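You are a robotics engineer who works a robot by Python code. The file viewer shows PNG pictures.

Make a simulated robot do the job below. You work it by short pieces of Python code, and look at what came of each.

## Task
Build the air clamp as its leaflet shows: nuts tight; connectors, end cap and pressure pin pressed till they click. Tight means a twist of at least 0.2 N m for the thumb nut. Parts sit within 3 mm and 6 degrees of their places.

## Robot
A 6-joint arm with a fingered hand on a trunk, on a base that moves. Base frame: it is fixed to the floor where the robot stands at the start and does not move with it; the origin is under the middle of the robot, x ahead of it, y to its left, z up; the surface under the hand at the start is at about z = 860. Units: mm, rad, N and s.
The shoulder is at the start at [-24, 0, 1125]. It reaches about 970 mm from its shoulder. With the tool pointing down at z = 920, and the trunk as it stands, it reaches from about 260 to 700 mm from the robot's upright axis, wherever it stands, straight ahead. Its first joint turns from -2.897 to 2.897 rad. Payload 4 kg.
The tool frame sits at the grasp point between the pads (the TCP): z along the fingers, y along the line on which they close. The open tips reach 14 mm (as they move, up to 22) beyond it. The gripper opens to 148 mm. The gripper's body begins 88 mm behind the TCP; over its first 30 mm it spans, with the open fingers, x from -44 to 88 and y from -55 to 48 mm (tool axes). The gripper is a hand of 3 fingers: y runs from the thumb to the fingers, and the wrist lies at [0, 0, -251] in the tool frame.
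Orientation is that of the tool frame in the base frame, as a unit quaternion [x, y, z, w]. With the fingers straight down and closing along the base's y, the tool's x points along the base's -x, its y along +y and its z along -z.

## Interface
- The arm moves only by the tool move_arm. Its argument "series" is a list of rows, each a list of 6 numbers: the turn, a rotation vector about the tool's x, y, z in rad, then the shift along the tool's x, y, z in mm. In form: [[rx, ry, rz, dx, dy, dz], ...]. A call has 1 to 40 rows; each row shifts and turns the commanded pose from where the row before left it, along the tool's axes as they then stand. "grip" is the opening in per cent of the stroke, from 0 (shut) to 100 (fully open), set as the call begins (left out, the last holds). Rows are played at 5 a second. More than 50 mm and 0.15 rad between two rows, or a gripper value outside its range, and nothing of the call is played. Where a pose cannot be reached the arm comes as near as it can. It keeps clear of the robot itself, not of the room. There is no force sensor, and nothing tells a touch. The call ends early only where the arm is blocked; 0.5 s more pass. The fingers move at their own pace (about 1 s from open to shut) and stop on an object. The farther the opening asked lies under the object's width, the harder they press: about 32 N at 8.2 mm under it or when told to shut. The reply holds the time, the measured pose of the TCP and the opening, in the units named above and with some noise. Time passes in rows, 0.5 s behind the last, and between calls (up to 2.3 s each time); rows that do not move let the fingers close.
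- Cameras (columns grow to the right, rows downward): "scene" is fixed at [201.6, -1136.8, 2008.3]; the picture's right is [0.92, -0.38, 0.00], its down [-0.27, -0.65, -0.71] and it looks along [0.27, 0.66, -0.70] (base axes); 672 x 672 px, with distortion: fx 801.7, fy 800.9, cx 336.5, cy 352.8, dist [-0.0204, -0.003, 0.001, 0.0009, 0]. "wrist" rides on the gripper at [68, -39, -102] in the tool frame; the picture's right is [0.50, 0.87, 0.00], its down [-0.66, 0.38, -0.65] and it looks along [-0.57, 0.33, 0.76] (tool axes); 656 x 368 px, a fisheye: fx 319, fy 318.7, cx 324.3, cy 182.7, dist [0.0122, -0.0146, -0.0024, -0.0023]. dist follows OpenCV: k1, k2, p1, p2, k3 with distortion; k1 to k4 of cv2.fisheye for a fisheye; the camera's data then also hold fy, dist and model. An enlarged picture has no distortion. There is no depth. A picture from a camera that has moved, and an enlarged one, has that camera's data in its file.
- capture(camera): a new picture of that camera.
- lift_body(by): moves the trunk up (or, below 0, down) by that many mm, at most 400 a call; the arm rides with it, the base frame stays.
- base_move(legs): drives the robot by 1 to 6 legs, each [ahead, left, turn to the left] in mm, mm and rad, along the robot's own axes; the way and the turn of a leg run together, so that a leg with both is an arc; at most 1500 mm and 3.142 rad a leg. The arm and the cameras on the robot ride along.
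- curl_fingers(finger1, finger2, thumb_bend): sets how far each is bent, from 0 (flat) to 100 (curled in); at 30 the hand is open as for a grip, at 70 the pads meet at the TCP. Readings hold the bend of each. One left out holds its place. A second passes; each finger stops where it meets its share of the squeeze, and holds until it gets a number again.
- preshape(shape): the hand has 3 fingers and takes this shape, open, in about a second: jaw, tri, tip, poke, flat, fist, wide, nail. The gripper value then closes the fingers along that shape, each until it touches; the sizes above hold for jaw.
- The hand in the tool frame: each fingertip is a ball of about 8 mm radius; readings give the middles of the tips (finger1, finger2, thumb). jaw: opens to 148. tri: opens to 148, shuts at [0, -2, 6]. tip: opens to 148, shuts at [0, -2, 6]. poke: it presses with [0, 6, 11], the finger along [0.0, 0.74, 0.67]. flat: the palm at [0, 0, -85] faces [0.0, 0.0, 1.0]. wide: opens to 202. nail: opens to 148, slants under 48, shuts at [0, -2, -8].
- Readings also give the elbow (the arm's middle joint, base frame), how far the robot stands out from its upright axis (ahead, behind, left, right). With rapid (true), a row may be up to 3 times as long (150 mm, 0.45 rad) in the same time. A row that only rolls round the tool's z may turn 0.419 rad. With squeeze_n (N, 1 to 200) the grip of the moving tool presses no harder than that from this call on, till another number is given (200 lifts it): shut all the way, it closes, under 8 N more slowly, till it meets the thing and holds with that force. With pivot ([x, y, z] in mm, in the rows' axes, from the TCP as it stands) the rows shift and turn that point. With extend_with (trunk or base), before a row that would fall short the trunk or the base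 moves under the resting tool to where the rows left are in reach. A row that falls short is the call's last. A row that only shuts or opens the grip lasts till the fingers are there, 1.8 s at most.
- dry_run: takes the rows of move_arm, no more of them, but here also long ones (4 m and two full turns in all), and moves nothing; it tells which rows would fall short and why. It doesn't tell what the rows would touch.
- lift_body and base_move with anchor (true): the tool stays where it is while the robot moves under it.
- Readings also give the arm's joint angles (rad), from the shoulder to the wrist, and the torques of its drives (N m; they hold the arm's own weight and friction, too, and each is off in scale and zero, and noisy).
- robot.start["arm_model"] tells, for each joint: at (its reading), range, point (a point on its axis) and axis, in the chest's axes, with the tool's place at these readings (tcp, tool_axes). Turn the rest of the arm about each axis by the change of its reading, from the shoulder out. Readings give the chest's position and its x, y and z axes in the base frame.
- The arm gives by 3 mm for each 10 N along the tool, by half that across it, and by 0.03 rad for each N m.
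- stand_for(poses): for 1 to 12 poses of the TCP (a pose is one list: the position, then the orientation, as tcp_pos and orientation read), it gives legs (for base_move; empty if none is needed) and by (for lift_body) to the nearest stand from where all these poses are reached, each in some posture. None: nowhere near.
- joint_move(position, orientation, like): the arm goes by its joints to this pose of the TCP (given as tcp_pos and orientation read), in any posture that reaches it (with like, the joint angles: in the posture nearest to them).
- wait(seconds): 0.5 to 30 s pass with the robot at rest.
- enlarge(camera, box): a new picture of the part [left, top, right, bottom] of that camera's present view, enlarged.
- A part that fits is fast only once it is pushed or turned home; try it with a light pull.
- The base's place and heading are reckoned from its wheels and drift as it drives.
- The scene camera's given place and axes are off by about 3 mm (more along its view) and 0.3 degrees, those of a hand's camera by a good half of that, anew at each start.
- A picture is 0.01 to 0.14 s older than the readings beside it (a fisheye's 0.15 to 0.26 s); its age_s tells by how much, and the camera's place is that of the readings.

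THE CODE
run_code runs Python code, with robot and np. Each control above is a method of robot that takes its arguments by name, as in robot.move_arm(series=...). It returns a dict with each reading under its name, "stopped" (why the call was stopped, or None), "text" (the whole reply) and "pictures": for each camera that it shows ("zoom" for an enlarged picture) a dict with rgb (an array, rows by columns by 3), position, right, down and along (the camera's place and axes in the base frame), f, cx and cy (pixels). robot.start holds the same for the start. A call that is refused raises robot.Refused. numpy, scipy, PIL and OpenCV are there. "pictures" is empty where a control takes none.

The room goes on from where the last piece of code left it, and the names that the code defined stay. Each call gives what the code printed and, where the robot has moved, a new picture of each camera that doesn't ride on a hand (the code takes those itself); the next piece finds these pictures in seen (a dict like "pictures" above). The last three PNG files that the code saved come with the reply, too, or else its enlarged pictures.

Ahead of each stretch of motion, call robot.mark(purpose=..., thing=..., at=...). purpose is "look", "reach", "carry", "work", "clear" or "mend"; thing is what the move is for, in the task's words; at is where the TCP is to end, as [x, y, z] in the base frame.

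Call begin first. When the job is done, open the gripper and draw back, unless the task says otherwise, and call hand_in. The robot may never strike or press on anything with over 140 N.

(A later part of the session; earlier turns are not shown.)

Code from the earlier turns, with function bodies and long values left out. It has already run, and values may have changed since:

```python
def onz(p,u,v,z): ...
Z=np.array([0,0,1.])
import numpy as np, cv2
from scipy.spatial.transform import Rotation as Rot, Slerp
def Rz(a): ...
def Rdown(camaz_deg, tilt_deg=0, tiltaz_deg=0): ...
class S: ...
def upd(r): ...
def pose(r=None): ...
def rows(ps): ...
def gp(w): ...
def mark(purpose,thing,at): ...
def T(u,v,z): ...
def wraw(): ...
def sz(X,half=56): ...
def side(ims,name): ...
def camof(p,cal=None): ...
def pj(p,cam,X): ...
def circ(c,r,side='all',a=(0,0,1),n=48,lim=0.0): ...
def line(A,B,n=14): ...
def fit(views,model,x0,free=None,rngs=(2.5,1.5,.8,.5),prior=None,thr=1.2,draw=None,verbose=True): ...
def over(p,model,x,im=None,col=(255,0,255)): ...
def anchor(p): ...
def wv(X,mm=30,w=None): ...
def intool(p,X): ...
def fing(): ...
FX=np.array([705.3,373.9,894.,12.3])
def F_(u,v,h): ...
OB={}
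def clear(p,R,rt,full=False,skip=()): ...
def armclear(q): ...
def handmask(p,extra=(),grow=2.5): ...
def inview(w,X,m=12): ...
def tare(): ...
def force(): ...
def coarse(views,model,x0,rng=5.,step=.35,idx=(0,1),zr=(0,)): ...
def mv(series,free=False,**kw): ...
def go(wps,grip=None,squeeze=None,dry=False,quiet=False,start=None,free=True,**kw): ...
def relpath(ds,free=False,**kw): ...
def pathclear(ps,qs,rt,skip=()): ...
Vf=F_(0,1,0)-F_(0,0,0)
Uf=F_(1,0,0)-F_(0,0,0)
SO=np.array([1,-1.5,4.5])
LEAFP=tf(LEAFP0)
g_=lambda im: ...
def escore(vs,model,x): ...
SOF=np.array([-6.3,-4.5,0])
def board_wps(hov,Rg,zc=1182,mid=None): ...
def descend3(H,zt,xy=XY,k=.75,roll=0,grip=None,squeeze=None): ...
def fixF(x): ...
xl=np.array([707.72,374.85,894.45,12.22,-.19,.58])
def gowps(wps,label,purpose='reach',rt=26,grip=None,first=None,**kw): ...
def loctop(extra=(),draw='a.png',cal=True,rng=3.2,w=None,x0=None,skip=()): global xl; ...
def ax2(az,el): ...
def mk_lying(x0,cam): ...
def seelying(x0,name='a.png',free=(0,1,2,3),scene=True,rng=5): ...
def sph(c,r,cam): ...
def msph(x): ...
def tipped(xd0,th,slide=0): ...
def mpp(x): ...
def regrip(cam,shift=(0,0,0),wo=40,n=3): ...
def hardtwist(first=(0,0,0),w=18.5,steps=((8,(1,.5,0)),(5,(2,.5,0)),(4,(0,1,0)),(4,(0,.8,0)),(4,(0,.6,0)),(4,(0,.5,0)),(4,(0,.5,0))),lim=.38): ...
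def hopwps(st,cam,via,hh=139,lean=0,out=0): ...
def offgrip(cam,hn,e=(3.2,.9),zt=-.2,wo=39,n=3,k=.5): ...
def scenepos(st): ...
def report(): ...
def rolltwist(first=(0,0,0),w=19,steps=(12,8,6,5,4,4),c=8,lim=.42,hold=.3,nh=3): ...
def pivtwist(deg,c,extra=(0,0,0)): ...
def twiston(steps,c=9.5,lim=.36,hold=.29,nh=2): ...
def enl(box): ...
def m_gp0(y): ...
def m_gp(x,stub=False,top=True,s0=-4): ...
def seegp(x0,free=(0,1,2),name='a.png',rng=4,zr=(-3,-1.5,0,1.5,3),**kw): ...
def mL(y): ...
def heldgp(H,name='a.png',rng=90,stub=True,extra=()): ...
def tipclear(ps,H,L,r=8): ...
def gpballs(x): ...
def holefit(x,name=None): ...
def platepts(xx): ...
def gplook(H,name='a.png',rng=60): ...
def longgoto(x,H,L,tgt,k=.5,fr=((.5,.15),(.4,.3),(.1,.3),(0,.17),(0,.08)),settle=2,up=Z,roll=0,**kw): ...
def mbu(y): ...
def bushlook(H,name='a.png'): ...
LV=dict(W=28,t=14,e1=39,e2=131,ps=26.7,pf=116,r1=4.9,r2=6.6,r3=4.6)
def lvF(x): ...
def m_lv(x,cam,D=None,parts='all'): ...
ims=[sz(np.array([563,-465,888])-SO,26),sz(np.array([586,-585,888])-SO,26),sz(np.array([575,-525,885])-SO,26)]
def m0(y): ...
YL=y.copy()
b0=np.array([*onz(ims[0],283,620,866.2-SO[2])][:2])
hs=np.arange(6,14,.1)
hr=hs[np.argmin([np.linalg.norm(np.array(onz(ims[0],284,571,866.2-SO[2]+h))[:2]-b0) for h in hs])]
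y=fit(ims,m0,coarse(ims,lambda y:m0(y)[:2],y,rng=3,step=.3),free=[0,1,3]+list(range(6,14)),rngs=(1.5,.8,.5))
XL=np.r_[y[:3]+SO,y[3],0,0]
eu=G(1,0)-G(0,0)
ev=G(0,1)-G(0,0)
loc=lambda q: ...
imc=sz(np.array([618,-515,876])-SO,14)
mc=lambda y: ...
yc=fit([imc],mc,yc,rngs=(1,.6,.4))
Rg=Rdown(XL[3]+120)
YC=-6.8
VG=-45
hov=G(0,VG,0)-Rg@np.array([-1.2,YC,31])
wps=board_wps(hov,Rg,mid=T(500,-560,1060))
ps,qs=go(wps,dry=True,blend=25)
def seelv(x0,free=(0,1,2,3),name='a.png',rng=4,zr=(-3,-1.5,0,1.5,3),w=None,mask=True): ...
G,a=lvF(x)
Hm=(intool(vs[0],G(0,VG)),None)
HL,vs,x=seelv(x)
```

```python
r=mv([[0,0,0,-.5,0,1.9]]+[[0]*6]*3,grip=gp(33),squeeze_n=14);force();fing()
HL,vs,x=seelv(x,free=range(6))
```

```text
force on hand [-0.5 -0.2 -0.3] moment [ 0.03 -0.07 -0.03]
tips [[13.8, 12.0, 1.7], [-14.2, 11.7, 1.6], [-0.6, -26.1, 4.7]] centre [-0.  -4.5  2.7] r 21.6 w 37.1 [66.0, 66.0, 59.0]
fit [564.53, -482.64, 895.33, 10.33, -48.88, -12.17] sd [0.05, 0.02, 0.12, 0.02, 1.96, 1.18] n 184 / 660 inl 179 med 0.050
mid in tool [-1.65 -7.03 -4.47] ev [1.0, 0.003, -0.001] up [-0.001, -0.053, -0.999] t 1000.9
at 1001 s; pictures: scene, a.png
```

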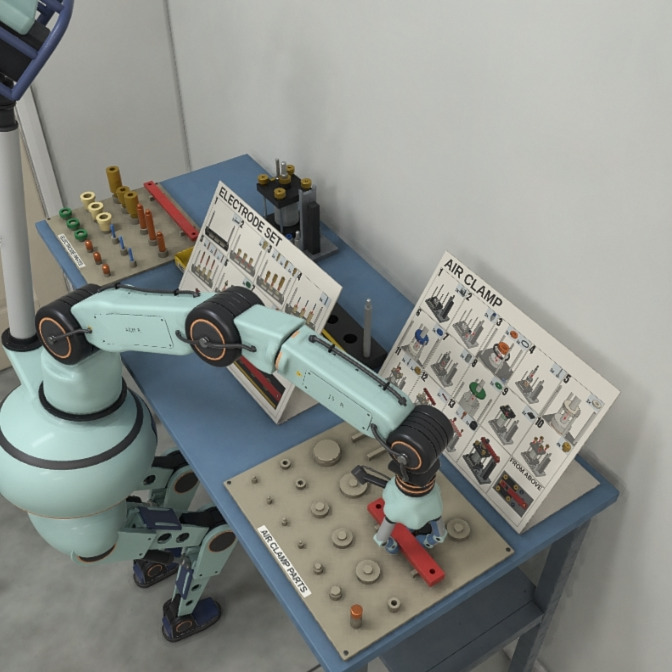

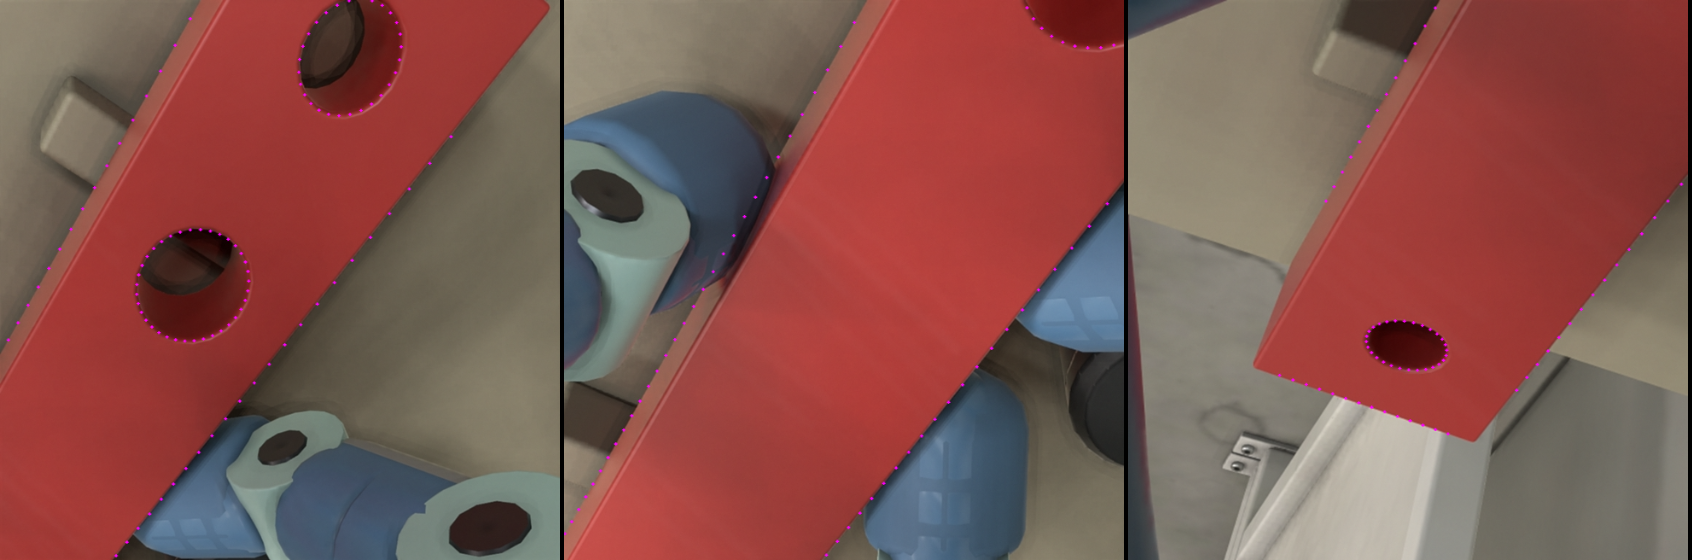

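```python
mark('carry','red lever',S.cmd[0]+Z*14)
relpath([Z*2.5,Z*5,Z*4.5,Z*2,Z*0,Z*0]);force()
def heldlv(HL,name='a.png',w=None,**kw):
    w=w or wraw();w_=anchor(dict(w));Rw=w_['Rt']@HL[1];a_=Rw[:,2];x0=np.r_[w_['tcp']+w_['Rt']@HL[0],np.degrees(np.arctan2(Rw[1,0],Rw[0,0])),a_[0]/a_[2]*1000,a_[1]/a_[2]*1000]
    return seelv(x0,free=range(6),name=name,w=w,rng=2.5,zr=(-2,-1,0,1,2),**kw)
HL,vs,x=heldlv(HL);fing()
def lvpose(P,yaw=12.3,HL_=None):
    h=HL_ or HL;R=Rz(np.radians(yaw))@h[1].T;return (np.asarray(P,float)-R@h[0],R)
p_,R_=S.cmd;pt,Rt=lvpose(F_(0,0,170+15.7))
wps=[(p_+Z*35+[-3,6,0],R_),(T(500,-560,1060),R_),(T(545,-450,1178),R_),(T(572,-300,1208),Rt),(T(625,40,1195),Rt),(pt+Z*34-Uf*22-Vf*12,Rt),(pt,Rt)]
ps,qs=go(wps,dry=True,step=42,acc=11,blend=25);pathclear(ps,qs,27);print(min(armclear(q) for q in qs),len(ps))
def lvclear(p,R,HL):
    Pl=np.array([[u,v,h] for u in (-14,0,14) for v in np.arange(-132,41,4.) for h in (-15.7,0)]);Q=p+(HL[0]+Pl@HL[1].T)@R.T
    Rf=Rz(np.radians(FX[3]));o=[(round(float(np.linalg.norm(Q[:,None]-LEAFP[None],axis=2).min())),'leaf')]
    for k,Pf in OB.items():
        P=Pf[:,:3]@Rf.T+FX[:3];o.append((round(float((np.linalg.norm(Q[:,None]-P[None],axis=2)-Pf[:,3]).min())),k))
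    return min(o)
print([lvclear(p,R,HL) for p,R in ps])
pf_,_=lvpose(F_(0,0,145.7));print(clear(pf_,Rt,[20,20,26],full=True),clear(pf_,Rt,[36,36,36],full=True))
```

```text
at [580.2, -523.4, 902.3] w 36.1 t 1002.6
force on hand [-0.1  0.3 -1.4] moment [-0.01 -0.01 -0.07]
fit [564.16, -482.39, 905.75, 10.7, -48.01, -22.24] sd [0.05, 0.02, 0.14, 0.02, 1.62, 1.25] n 177 / 660 inl 168 med 0.043
mid in tool [-1.74 -8.15 -2.84] ev [1.0, -0.004, -0.012] up [-0.012, -0.054, -0.998] t 1002.6
tips [[12.5, 11.7, 2.3], [-13.0, 12.2, 2.1], [0.3, -27.7, 5.9]] centre [-0.6 -5.8  3.4] r 21.9 w 36.1 [67.0, 67.0, 60.0]
ik err 0.0 margins [1.68, 1.08, 0.65, 2.69, 0.19, 1.8] end [-0.35, 0.59, 0.0, 0.75, -0.06, 1.68, 0.31] rows 29
every row is in reach
min clear (22.1, 'rod', 'f1') at row 29 of 29 | leaflet 62.3 at 19
62.3 30
[(264, 'leaf'), (262, 'leaf'), (258, 'leaf'), (247, 'leaf'), (230, 'leaf'), (214, 'leaf'), (193, 'leaf'), (168, 'leaf'), (143, 'leaf'), (120, 'leaf'), (95, 'leaf'), (69, 'leaf'), (62, 'leaf'), (69, 'leaf'), (71, 'leaf'), (69, 'leaf'), (68, 'leaf'), (66, 'leaf'), (65, 'leaf'), (65, 'leaf'), (66, 'leaf'), (68, 'leaf'), (71, 'leaf'), (83, 'leaf'), (104, 'elpost'), (87, 'rod'), (59, 'rod'), (37, 'rod'), (21, 'rod'), (12, 'rod')]
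[(13.8, 'rod', 'f1'), (15.2, 'n4', 'f1'), (15.9, 'post', 'f2'), (16.4, 'bush', 'f1'), (16.5, 'n3', 'th')] [(8.2, 'post', 'f2'), (12.6, 'rod', 'f1'), (13.8, 'bush', 'f1'), (15.0, 'n3', 'th'), (17.3, 'n4', 'f1')]
at 1003 s; pictures: scene, a.png
```

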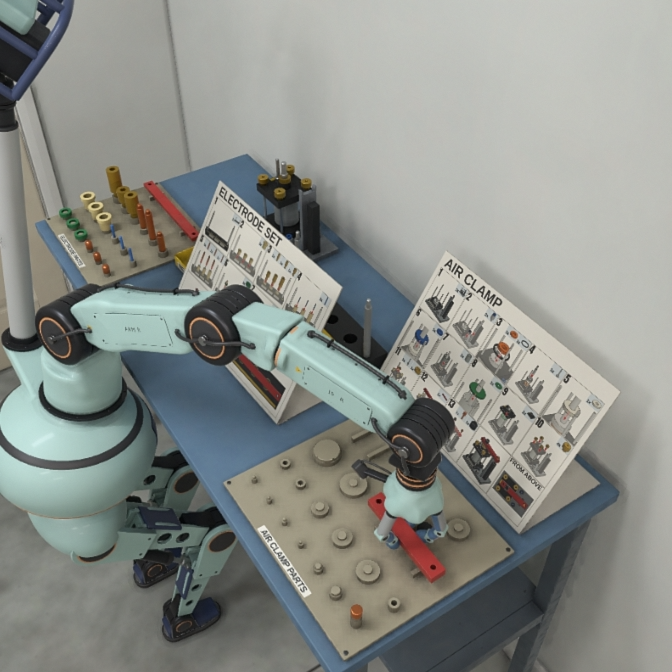

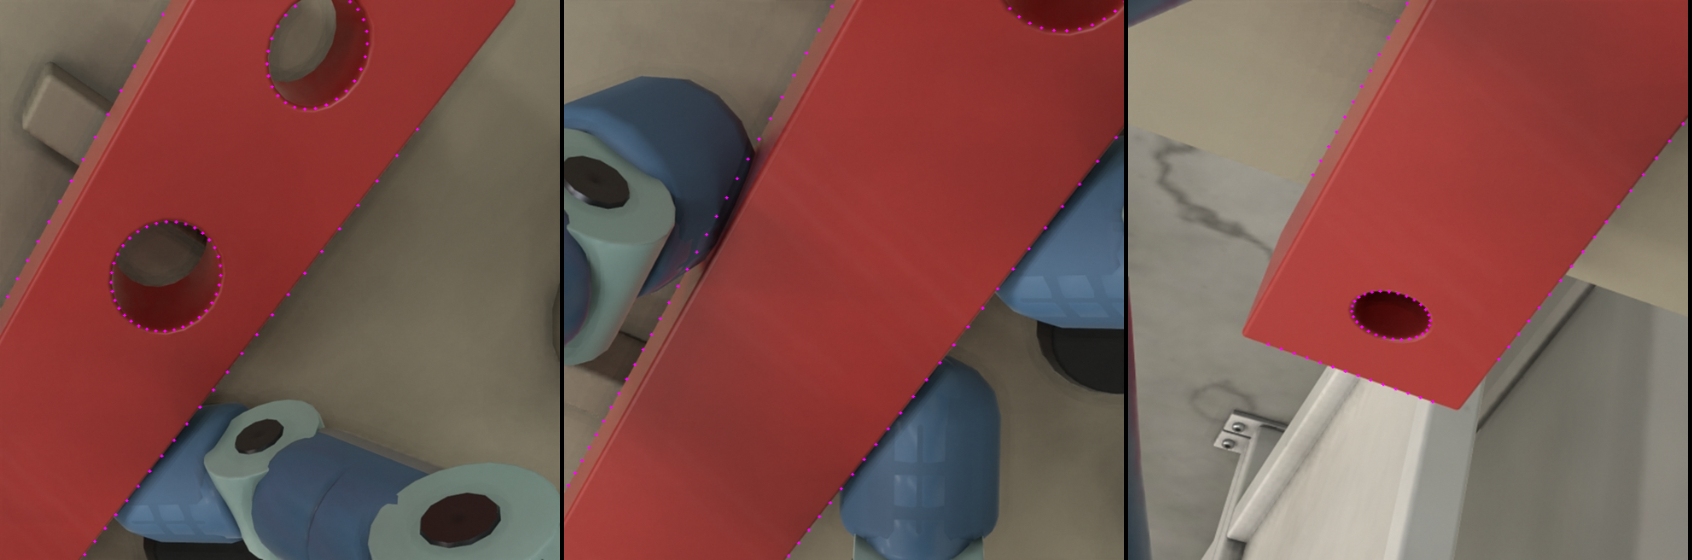

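```python
r=mv([[0]*6]*3,grip=gp(27),squeeze_n=17);fing();HL,vs,x=heldlv(HL,name=None)
upd(robot.wait(seconds=.8));fing();HL,vs,x=heldlv(HL)
```

```text
tips [[10.3, 10.4, 1.6], [-8.7, 11.0, 0.8], [0.3, -27.7, 5.9]] centre [ 0.2 -7.3  2.8] r 20.4 w 34.4 [69.0, 69.0, 60.0]
fit [564.65, -482.33, 908.19, 10.52, -87.36, -53.73] sd [0.04, 0.02, 0.08, 0.01, 1.47, 0.83] n 184 / 660 inl 173 med 0.039
mid in tool [-1.85 -7.81 -4.21] ev [0.999, -0.001, -0.036] up [-0.036, -0.098, -0.995] t 1003.3
tips [[8.8, 11.1, 0.8], [-8.7, 11.0, 0.8], [0.3, -27.7, 5.9]] centre [ 0.2 -7.3  2.5] r 20.4 w 34.6 [69.0, 69.0, 60.0]
fit [564.47, -482.38, 907.38, 10.93, -132.74, -58.12] sd [0.0, 0.02, 0.06, 0.01, 13.2, 2.46] n 179 / 660 inl 148 med 0.048
mid in tool [-1.88 -7.68 -3.73] ev [0.999, -0.008, -0.031] up [-0.032, -0.142, -0.989] t 1004.1
at 1004 s; pictures: scene, a.png
```

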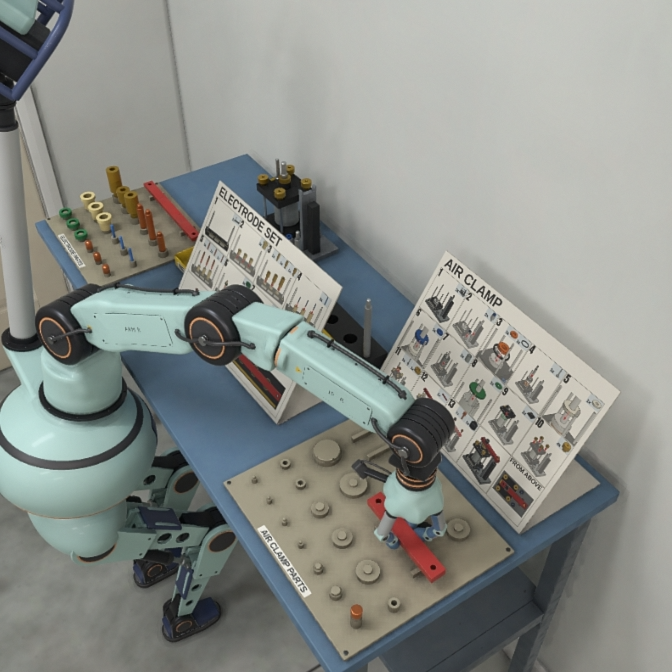

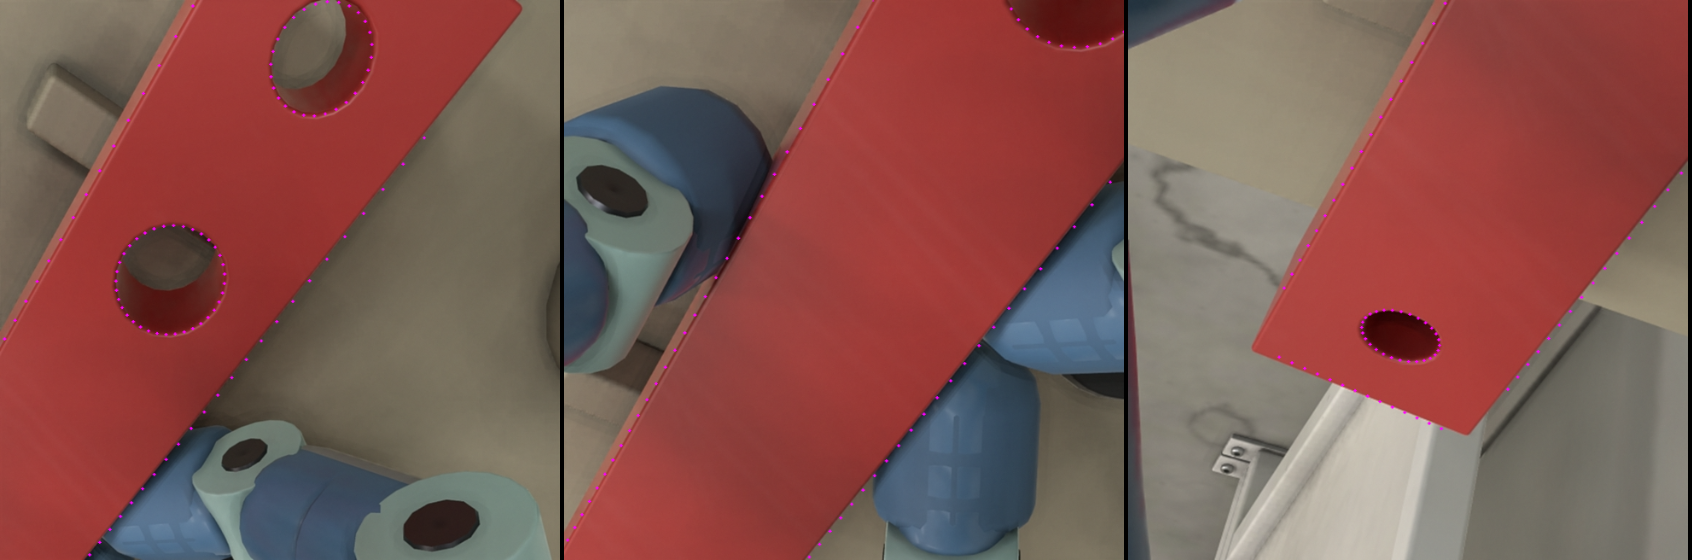

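```python
def m_lv(x,cam,D=None,parts='all'):
    D=D or LV;G,a=lvF(x);w,t=D['W']/2,D['t'];c=cam-x[:3];eu=G(1,0)-G(0,0);ev=G(0,1)-G(0,0)
    o=[circ(G(0,D['ps'],-.3),D['r1'],'all',a,n=28),circ(G(0,0,-.3),D['r2'],'all',a,n=36),circ(G(0,-D['pf'],-.3),D['r3'],'all',a,n=28)]
    for s in (1,-1):
        if s*(c@eu)>w+3: o+=[line(G(s*w,D['e1']-3,-t+.3),G(s*w,-D['e2']+3,-t+.3),60)]
        else: o+=[line(G(s*w,D['e1']-3,-.3),G(s*w,-D['e2']+3,-.3),60)]
    for v,s in ((D['e1'],1),(-D['e2'],-1)):
        h=-t+.3 if s*(c@ev-v)>3 else -.3;o+=[line(G(-w+2,v,h),G(w-2,v,h),14)]
    if parts=='all': o+=[circ(G(0,D['ps'],-t+.3),D['r1'],'far',a,n=28,lim=.55),circ(G(0,0,-t+.3),D['r2'],'far',a,n=36,lim=.6)]
    return o
def seelv(x0,free=(0,1,2,3),name='a.png',rng=4,zr=(-3,-1.5,0,1.5,3),w=None,rolls=(0,)):
    w=w or wraw();G,a=lvF(x0);vs=[handmask(wv(G(0,v,-4),mm=m_,w=w),grow=1.5) for v,m_ in ((14,30),(-45,30),(-112,30)) if inview(w,G(0,v,-4))]
    cam=vs[0]['position'];best=None
    for ro in rolls:
        y=x0.copy();y[4]+=ro;m=lambda x,y=y:m_lv(x,cam+(x[:3]-y[:3])*0)
        x1=coarse(vs,m,y,rng=rng,step=.4,zr=zr);x=fit(vs,m,x1,free=free,rngs=(1.5,1,.6,.4,.3),verbose=False);s=escore(vs,m,x)
        if best is None or s>best[0]: best=(s,x)
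    x=fit(vs,m,best[1],free=free,rngs=(.4,.3))
    G,a=lvF(x);p=vs[0];Rl_=np.c_[G(1,0)-G(0,0),G(0,1)-G(0,0),a];HL=(intool(p,x[:3]),p['Rt'].T@Rl_)
    print('score %.0f'%best[0],'mid in tool',intool(p,G(0,VG)).round(2),'ev',HL[1][:,1].round(3).tolist(),'up',HL[1][:,2].round(3).tolist(),'t',S.r['time'])
    if name: side([cv2.resize(over(v,m,x),(560,560)) for v in vs],name)
    return HL,vs,x
HL,vs,x=heldlv(HL,rolls=(0,25,50))
```

```text
fit [564.26, -482.35, 908.11, 11.0, -89.85, -53.21] sd [0.04, 0.03, 0.11, 0.02, 1.79, 0.91] n 234 / 816 inl 216 med 0.056
score 228 mid in tool [-1.8  -7.82 -4.31] ev [0.999, -0.009, -0.034] up [-0.035, -0.1, -0.994] t 1004.1
at 1004 s; pictures: a.png
```

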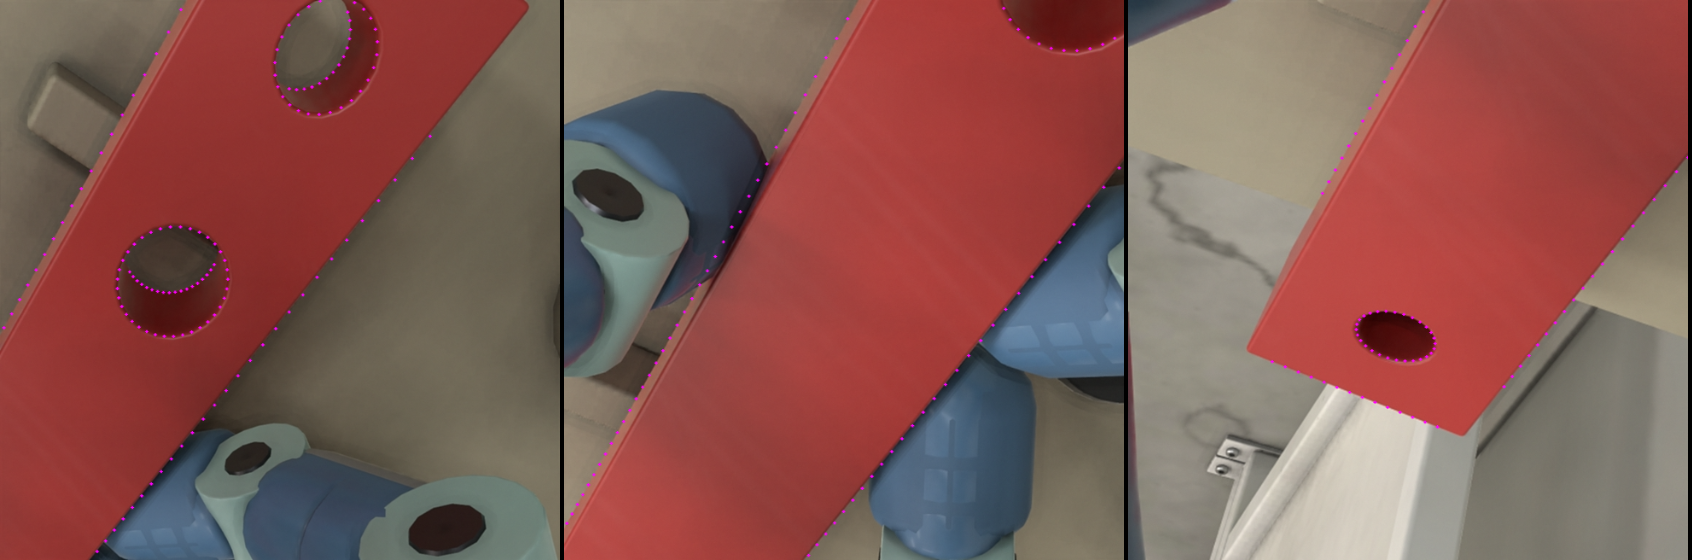

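```python
p_,R_=S.cmd;pt,Rt=lvpose(F_(0,0,171+15.7));Rh=Slerp([0,1],Rot.from_matrix([R_,Rt]))(.5).as_matrix()
wps=[(p_+Z*35+[-3,6,0],R_),(T(500,-560,1060),R_),(T(545,-450,1178),R_),(T(572,-300,1205),R_),(T(625,40,1190),Rh),(pt+Z*30-Uf*24-Vf*12,Rt),(pt,Rt)]
ps,qs=go(wps,dry=True,step=42,acc=11,blend=25);cl=[lvclear(p,R,HL) for p,R in ps];print(cl[-6:],min(cl[:-4]))
pf_,_=lvpose(F_(0,0,145.7));print(clear(pf_,Rt,[36,36,36],full=True))
gowps(wps,'red lever','carry',rt=27,step=42,acc=11,blend=25)
HL,vs,x=heldlv(HL,rolls=(-20,0,20));print((pose()[0]-S.cmd[0]).round(1));fing()
side([sz(F_(0,-45,155)-SO+SOF,46)],'b.png')
```

```text
ik err 0.0 margins [1.68, 1.08, 0.6, 2.69, 0.2, 1.8] end [-0.35, 0.65, 0.0, 0.63, -0.07, 1.78, 0.32] rows 29
every row is in reach
[(100, 'elpost'), (87, 'rod'), (58, 'rod'), (37, 'rod'), (21, 'rod'), (13, 'rod')] (59, 'leaf')
[(7.5, 'post', 'f2'), (11.0, 'bush', 'f1'), (11.3, 'rod', 'f1'), (14.7, 'n4', 'f1'), (14.8, 'n3', 'th')]
ik err 0.0 margins [1.68, 1.08, 0.6, 2.69, 0.2, 1.8] end [-0.35, 0.65, 0.0, 0.63, -0.07, 1.78, 0.32] rows 29
every row is in reach
min clear (20.6, 'rod', 'f1') at row 29 of 29 | leaflet 57.5 at 19
at [ 722.3  337.5 1073.2] err [-0.6  3.7 -1.9] rot err [-1.0, 6.0, -5.0] cmd err [-0.2  0.3 -0.2] w 34.8 t 1010.4
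fit [706.45, 377.97, 1078.83, 12.1, -14.17, -7.63] sd [0.03, 0.03, 0.12, 0.01, 1.73, 0.99] n 238 / 816 inl 213 med 0.056
score 239 mid in tool [-1.93 -7.96 -4.56] ev [0.999, -0.009, -0.036] up [-0.037, -0.121, -0.992] t 1010.9
[ 0.1  3.1 -1.7]
tips [[8.8, 11.0, 0.3], [-7.3, 10.9, -0.5], [0.3, -27.7, 5.9]] centre [ 0.9 -7.5  1.9] r 20.2 w 34.8 [70.0, 70.0, 60.0]
at 1011 s; pictures: scene, a.png, b.png
```

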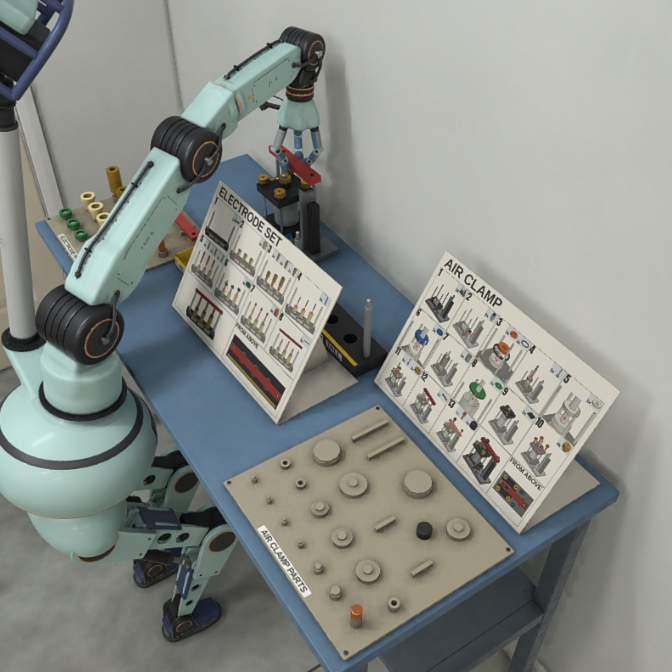

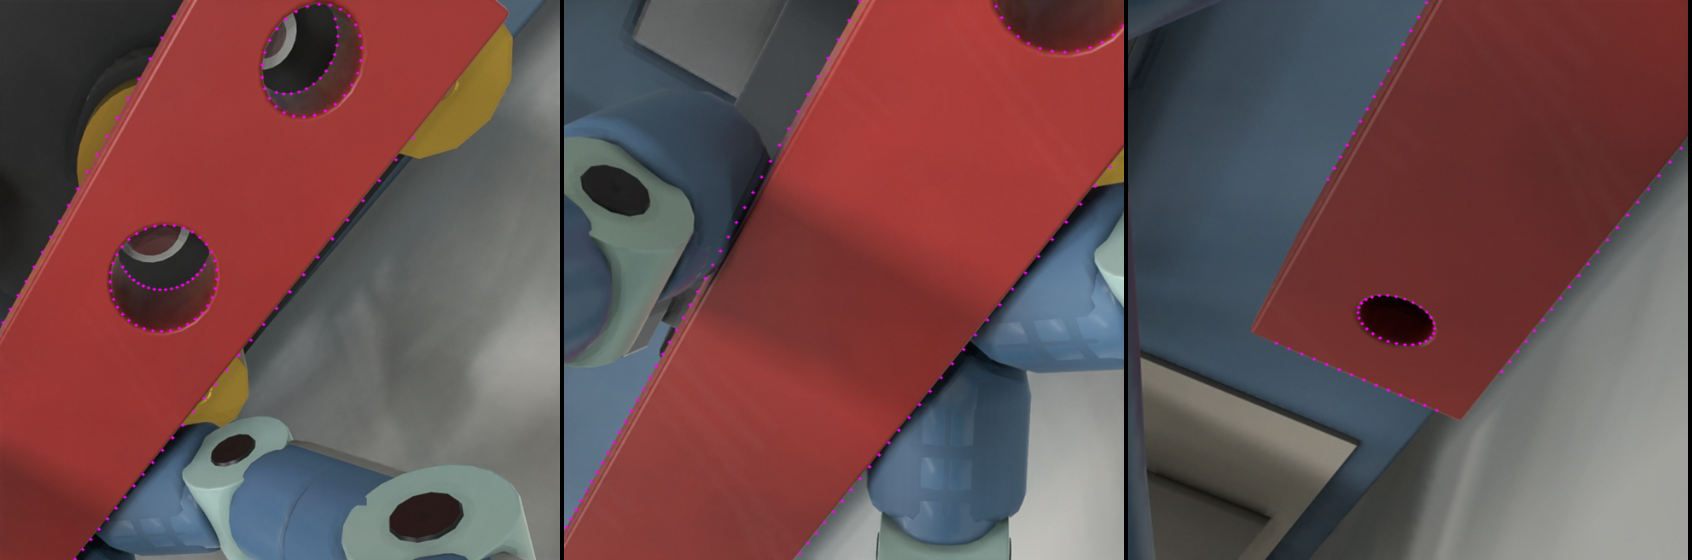

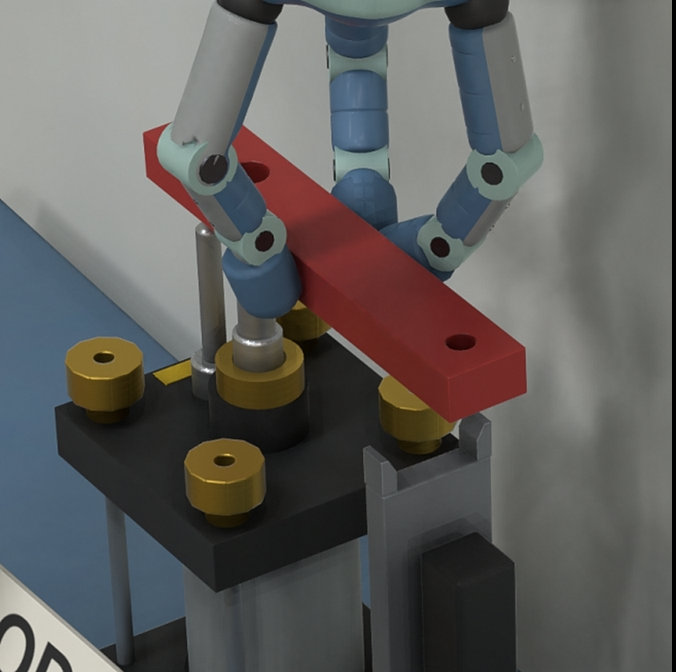

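```python
def lvballs(x):
    G,a=lvF(x);return [(G(u,v,h),6) for u in (-9,0,9) for v in np.arange(-128,37,6.) for h in (-4.5,-11.5)]
def holemask(v,x,c,r):
    G,a=lvF(x);cam=camof(v);m=np.ones(v['rgb'].shape[:2],bool);ms=[]
    for h in (-.3,-15.4):
        P=np.array([G(c[0]+(r-.25)*np.cos(t),c[1]+(r-.25)*np.sin(t),h) for t in np.arange(0,6.28,.15)]);q=pj(v,cam,P);im=np.zeros(m.shape,np.uint8);cv2.fillPoly(im,[q.round().astype(np.int32)],1);ms.append(im>0)
    v=dict(v);v['mask']=~(ms[0]&ms[1]);return v
def lvlook(HL,name='a.png',rolls=(0,)):
    w=wraw();HL,vs,x=heldlv(HL,name=None,w=w,rolls=rolls);G,a=lvF(x)
    xx=loctop(lvballs(x)+[(F_(0,0,115),15),(F_(0,26.7,100),9)],draw=None,w=w);Cb,Ph=platepts(xx);print('fixture',xl[:4].round(2))
    B=G(0,0,-15.7);print('bottom h %.1f'%(B[2]-Cb[2]+93.5),'big hole off boss',(B-Cb)[:2].round(2),'small hole off',(G(0,26.7,-15.7)-Ph)[:2].round(2),'yaw off %.2f'%(x[3]-xl[3]),'tilt',x[4:6].round(0))
    ims=[];out=[]
    for c,r,P,h,r0,R0,ch in (((0,0),6.6,Cb,158-93.5,4.55,6,1.45),((0,26.7),4.97,Ph,60,2.47,3.95,1.55)):
        v=holemask(wv(G(*c,-10),mm=9,w=w),x,c,r);m=lambda y:[circ(y[:3],r0,'all',n=60),circ(y[:3]-Z*ch,R0,'far',n=60,lim=.1)]
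        y=coarse([v],m,P+Z*h,rng=2.5,step=.15)
        try: y=fit([v],m,y,free=(0,1),rngs=(.4,.25),verbose=False)
        except Exception as e: print(e)
        print('  top off plate',(y-P)[:2].round(2),'hole off top',(G(*c,-15.7)-y)[:2].round(2));ims.append(g_(over(v,m,y)));out.append(y)
    side(ims+[sz(F_(0,-45,150)-SO+SOF,42)],name);return HL,x,out
HL,x,tops=lvlook(HL)
```

```text
fit [706.45, 377.97, 1078.83, 12.1, -14.21, -7.61] sd [0.03, 0.02, 0.11, 0.01, 1.65, 0.95] n 238 / 816 inl 212 med 0.054
score 239 mid in tool [-1.93 -7.96 -4.56] ev [0.999, -0.009, -0.036] up [-0.037, -0.121, -0.992] t 1010.9
fit [705.21, 377.65, 891.18, 12.2, 0.0, 0.0, 0.0, 0.46, 0.75, -0.17, 1.56, 12.49] sd [0.11, 0.13, 0.14, 0.02, 0.1, 0.1, 0.1, 0.09, 1.39, 3.36] n 35 / 224 inl 34 med 0.021
[('r3', 10), ('r4', 2), ('boss', 13)]
fixture [705.21 377.65 891.18  12.2 ]
bottom h 171.5 big hole off boss [ 1.55 -0.01] small hole off [ 1.52 -0.02] yaw off -0.10 tilt [-14.  -8.]
  top off plate [ 1.56 -2.39] hole off top [-0.01  2.38]
  top off plate [ 1.48 -1.31] hole off top [0.04 1.29]
at 1011 s; pictures: a.png
```

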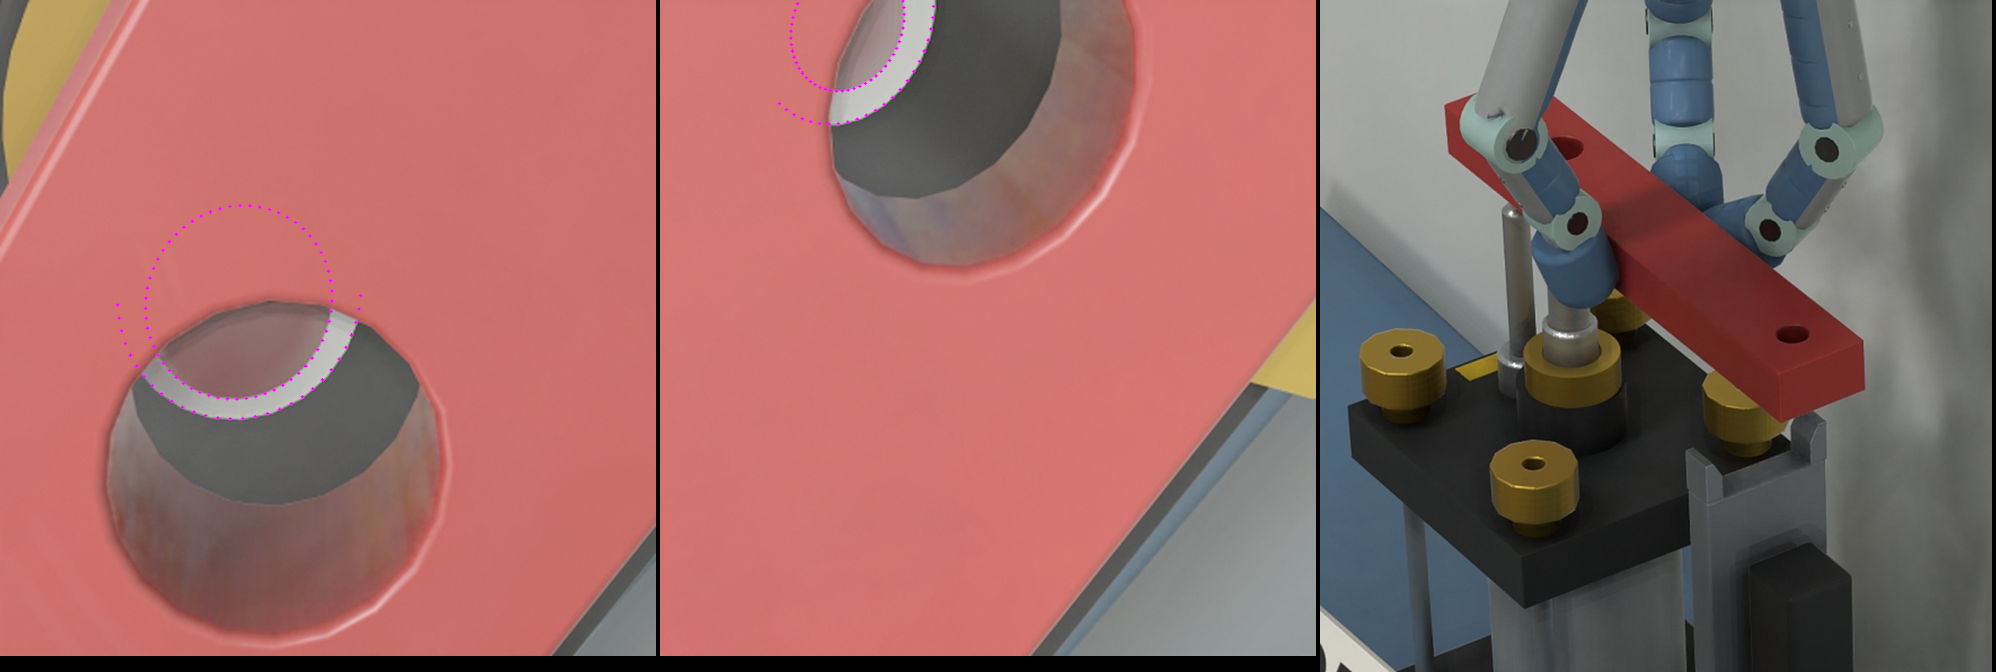

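```python
def lvgoto(x,HL,d,yaw=None,fr=((.7,.2),(.3,.3),(0,.3),(0,.2)),settle=2,level=1):
    G,a=lvF(x);E=Rz(np.radians(0 if yaw is None else yaw-x[3]))@Rot.from_rotvec(np.cross(a,Z)*level).as_matrix()
    hb_=HL[0]-HL[1][:,2]*15.7;p_,R_=S.cmd;Rn=E@R_;c0=p_+R_@hb_;c1=c0+np.array(d,float)
    sl=Slerp([0,1],Rot.from_matrix([R_,Rn]));ps=[(p_,R_)];s=b=0
    for da,db in fr:
        s=min(s+da,1);b+=db;R=sl(s).as_matrix();ps.append((c0+(c1-c0)*[s,s,b]-R@hb_,R))
    print(robot.dry_run(series=rows(ps))['text'][:22])
    r=mv(rows(ps)+[[0]*6]*settle);print('at',r['tcp_pos'],'t',r['time'],'err',(pose()[0]-S.cmd[0]).round(1))
mark('carry','red lever',S.cmd[0]-Z*9)
lvgoto(x,HL,(-.5,-1.4,-8.5),yaw=12.2)
HL,x,tops=lvlook(HL)
```

```text
every row is in reach

at [721.9, 334.6, 1066.7] t 1012.1 err [-0.5  1.8  0.3]
fit [705.24, 375.22, 1072.2, 12.61, -6.17, -1.25] sd [0.03, 0.03, 0.11, 0.01, 1.85, 0.96] n 238 / 816 inl 214 med 0.057
score 236 mid in tool [-1.97 -7.96 -4.55] ev [0.999, -0.009, -0.036] up [-0.037, -0.121, -0.992] t 1012.1
fit [705.26, 374.63, 893.16, 12.2, 0.0, 0.0, -0.0, 0.44, 0.76, -0.32, -9.15, 12.68] sd [0.12, 0.12, 0.14, 0.02, 0.12, 0.12, 0.12, 0.05, 1.24, 1.68] n 50 / 252 inl 48 med 0.024
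[('r2', 3), ('r3', 11), ('r4', 6), ('boss', 20)]
fixture [705.26 374.63 893.16  12.2 ]
bottom h 162.9 big hole off boss [0.18 0.18] small hole off [-0.15  0.11] yaw off 0.41 tilt [-6. -1.]
  top off plate [ 0.13 -0.29] hole off top [0.05 0.47]
  top off plate [0.13 0.15] hole off top [-0.29 -0.04]
at 1012 s; pictures: scene, a.png
```

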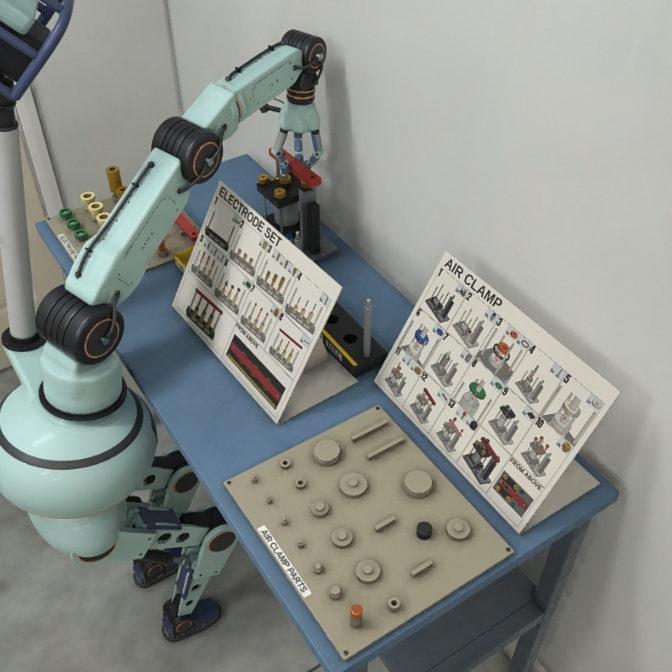

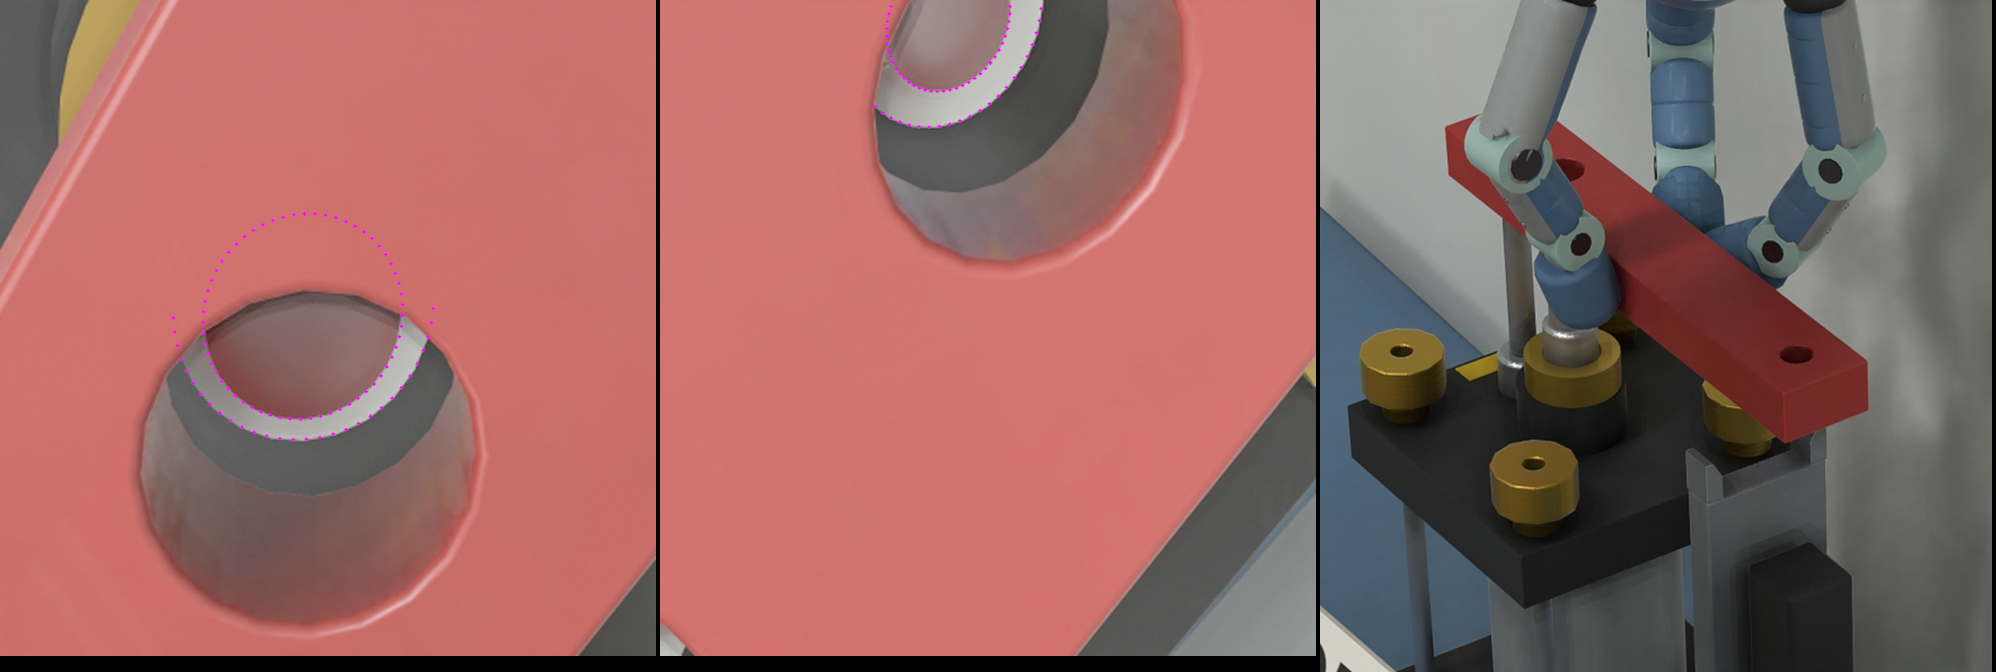

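```python
tare();mark('carry','red lever',S.cmd[0]-Z*17)
relpath([np.r_[0,-.2,-2.5],-Z*3.5,-Z*3,Z*0]);F=force()
if abs(F[2])<3: relpath([-Z*3,-Z*3.5,-Z*1.5,Z*0,Z*0]);force()
HL,vs,x=heldlv(HL,name=None);print(x.round(2),(pose()[0]-S.cmd[0]).round(1))
def forkfit(x,name='a.png'):
    im=sz(F_(0,-105,143)-SO+SOF,20);cam=im['position']
    # post: vertical edges and top edge
    def mp(y):
        G,a=fixF(np.r_[y[:3],12.2,0,0]);return [line(G(-19.5,-93,100),G(-19.5,-93,138),20),line(G(19.5,-103,113),G(19.5,-103,138),20),line(G(-19.5,-103,100),G(-19.5,-103,136),20)]
    y0=np.r_[np.array([707,375,893.4])-SO+SOF];y=fit([im],mp,coarse([im],mp,y0,rng=2,step=.25),free=(0,),rngs=(1,.6,.4),verbose=False)
    G,a=fixF(np.r_[y[:3],12.2,0,0]);eu=G(1,0)-G(0,0)
    def ml(q):
        P=lambda u,v,h:G(u+q[0],v,q[1]+h);t=15.7;e=-131.8
        return [line(P(-13.95,e,1),P(-13.95,e,t-1),12),line(P(13.95,e,1),P(13.95,e,t-1),12),line(P(-12,e,.2),P(12,e,.2),14),circ(P(0,-117.8,t-.3),4.53,'all',n=24)]
    h0=x[2]-15.7-893.4;sc=[(escore([im],ml,np.r_[u,h]),u,h) for u in np.arange(-4,4.1,.3) for h in h0+np.arange(-4,4.1,.4)];q=fit([im],ml,np.array(max(sc)[1:]),rngs=(.8,.5,.3),verbose=False)
    print('far end u %.2f bottom h %.2f'%tuple(q));side([over(im,lambda _:mp(y)+ml(q),y),sz(F_(0,5,145)-SO+SOF,22)],name);return q
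q=forkfit(x)
```

```text
at [722.8, 333.4, 1057.2] w 34.8 t 1013.0
force on hand [-0.2 -0.3  0.1] moment [0.06 0.02 0.01]
at [722.2, 334.7, 1050.3] w 34.8 t 1014.1
force on hand [-0.4  0.1 -0.2] moment [ 0.03 -0.09  0.03]
fit [705.6, 375.31, 1056.34, 12.5, -7.82, -7.75] sd [0.03, 0.02, 0.09, 0.01, 1.28, 0.77] n 220 / 816 inl 199 med 0.044
score 218 mid in tool [-1.98 -8.02 -4.81] ev [0.999, -0.008, -0.041] up [-0.041, -0.125, -0.991] t 1014.1
[ 705.6   375.31 1056.34   12.5    -7.82   -7.75] [-0.2  2.1  0.9]
far end u 0.30 bottom h 146.89
at 1014 s; pictures: scene, a.png
```

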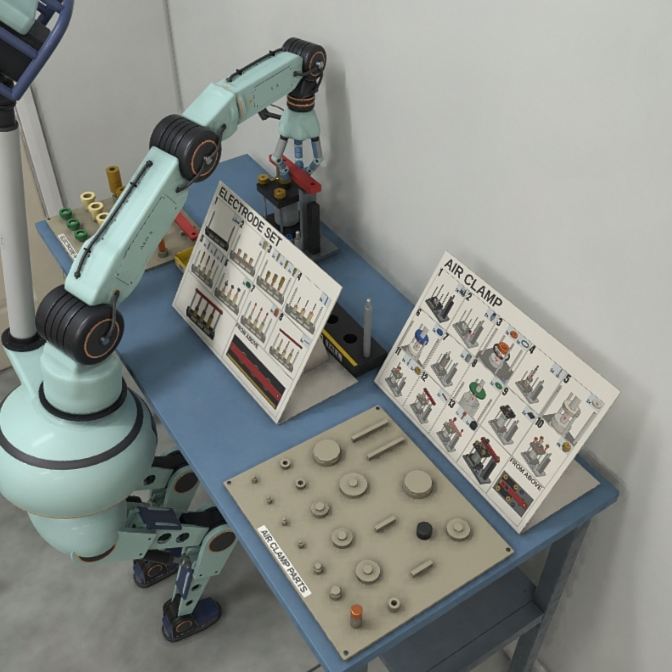

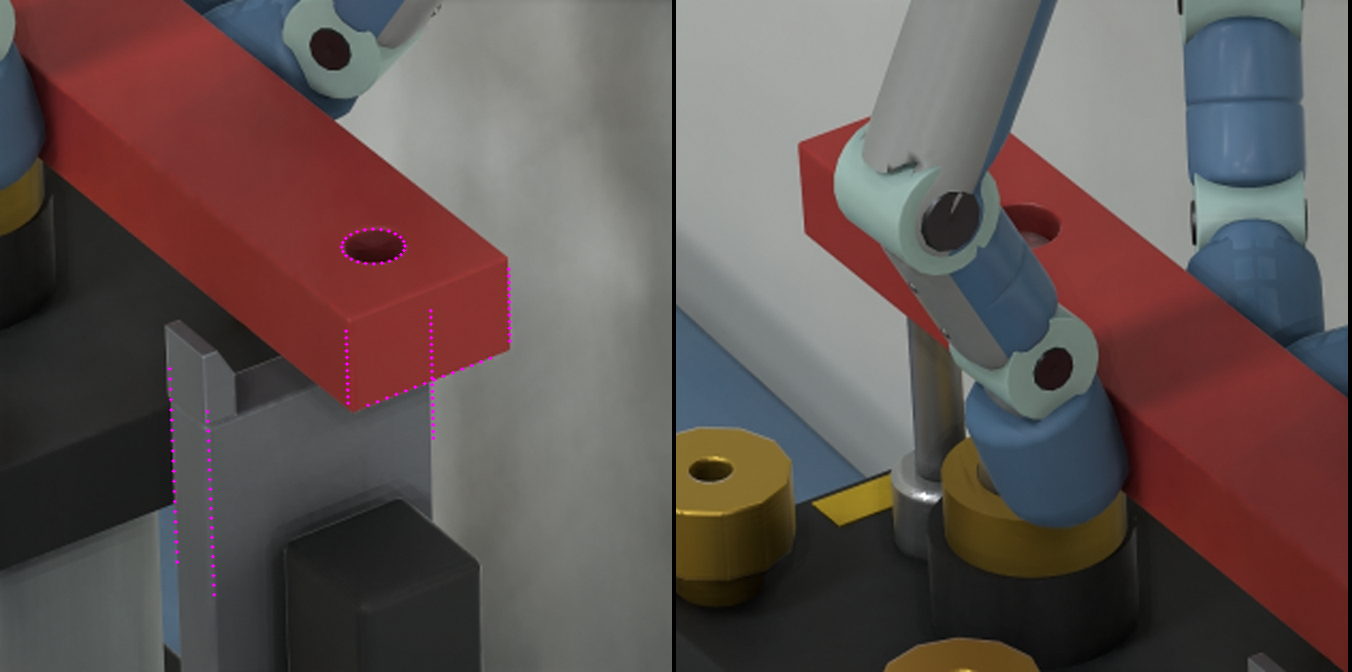

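```python
tare();mark('carry','red lever',S.cmd[0]-Z*17)
relpath([-Z*3,-Z*4,-Z*3,Z*0]);F=force()
if abs(F[2])<3: relpath([-Z*2.5,-Z*3,-Z*1.8,Z*0,Z*0]);force()
HL,vs,x=heldlv(HL,name='b.png');print(x.round(2),(pose()[0]-S.cmd[0]).round(1));q=forkfit(x)
```

```text
at [723.5, 334.1, 1040.8] w 35.0 t 1015.0
force on hand [-0.3 -0.3  0.2] moment [0.02 0.13 0.01]
at [721.4, 334.0, 1034.2] w 34.6 t 1016.3
force on hand [ 0.  -0.1  4.6] moment [ 0.05 -0.07 -0.03]
fit [704.82, 374.67, 1039.83, 12.53, -5.91, -1.11] sd [0.02, 0.01, 0.06, 0.01, 1.12, 0.59] n 199 / 816 inl 182 med 0.037
score 184 mid in tool [-1.93 -7.96 -4.66] ev [0.999, -0.007, -0.036] up [-0.037, -0.124, -0.992] t 1016.3
[ 704.82  374.67 1039.83   12.53   -5.91   -1.11] [-1.   1.4  2.1]
far end u -0.13 bottom h 132.86
at 1016 s; pictures: scene, b.png, a.png
```

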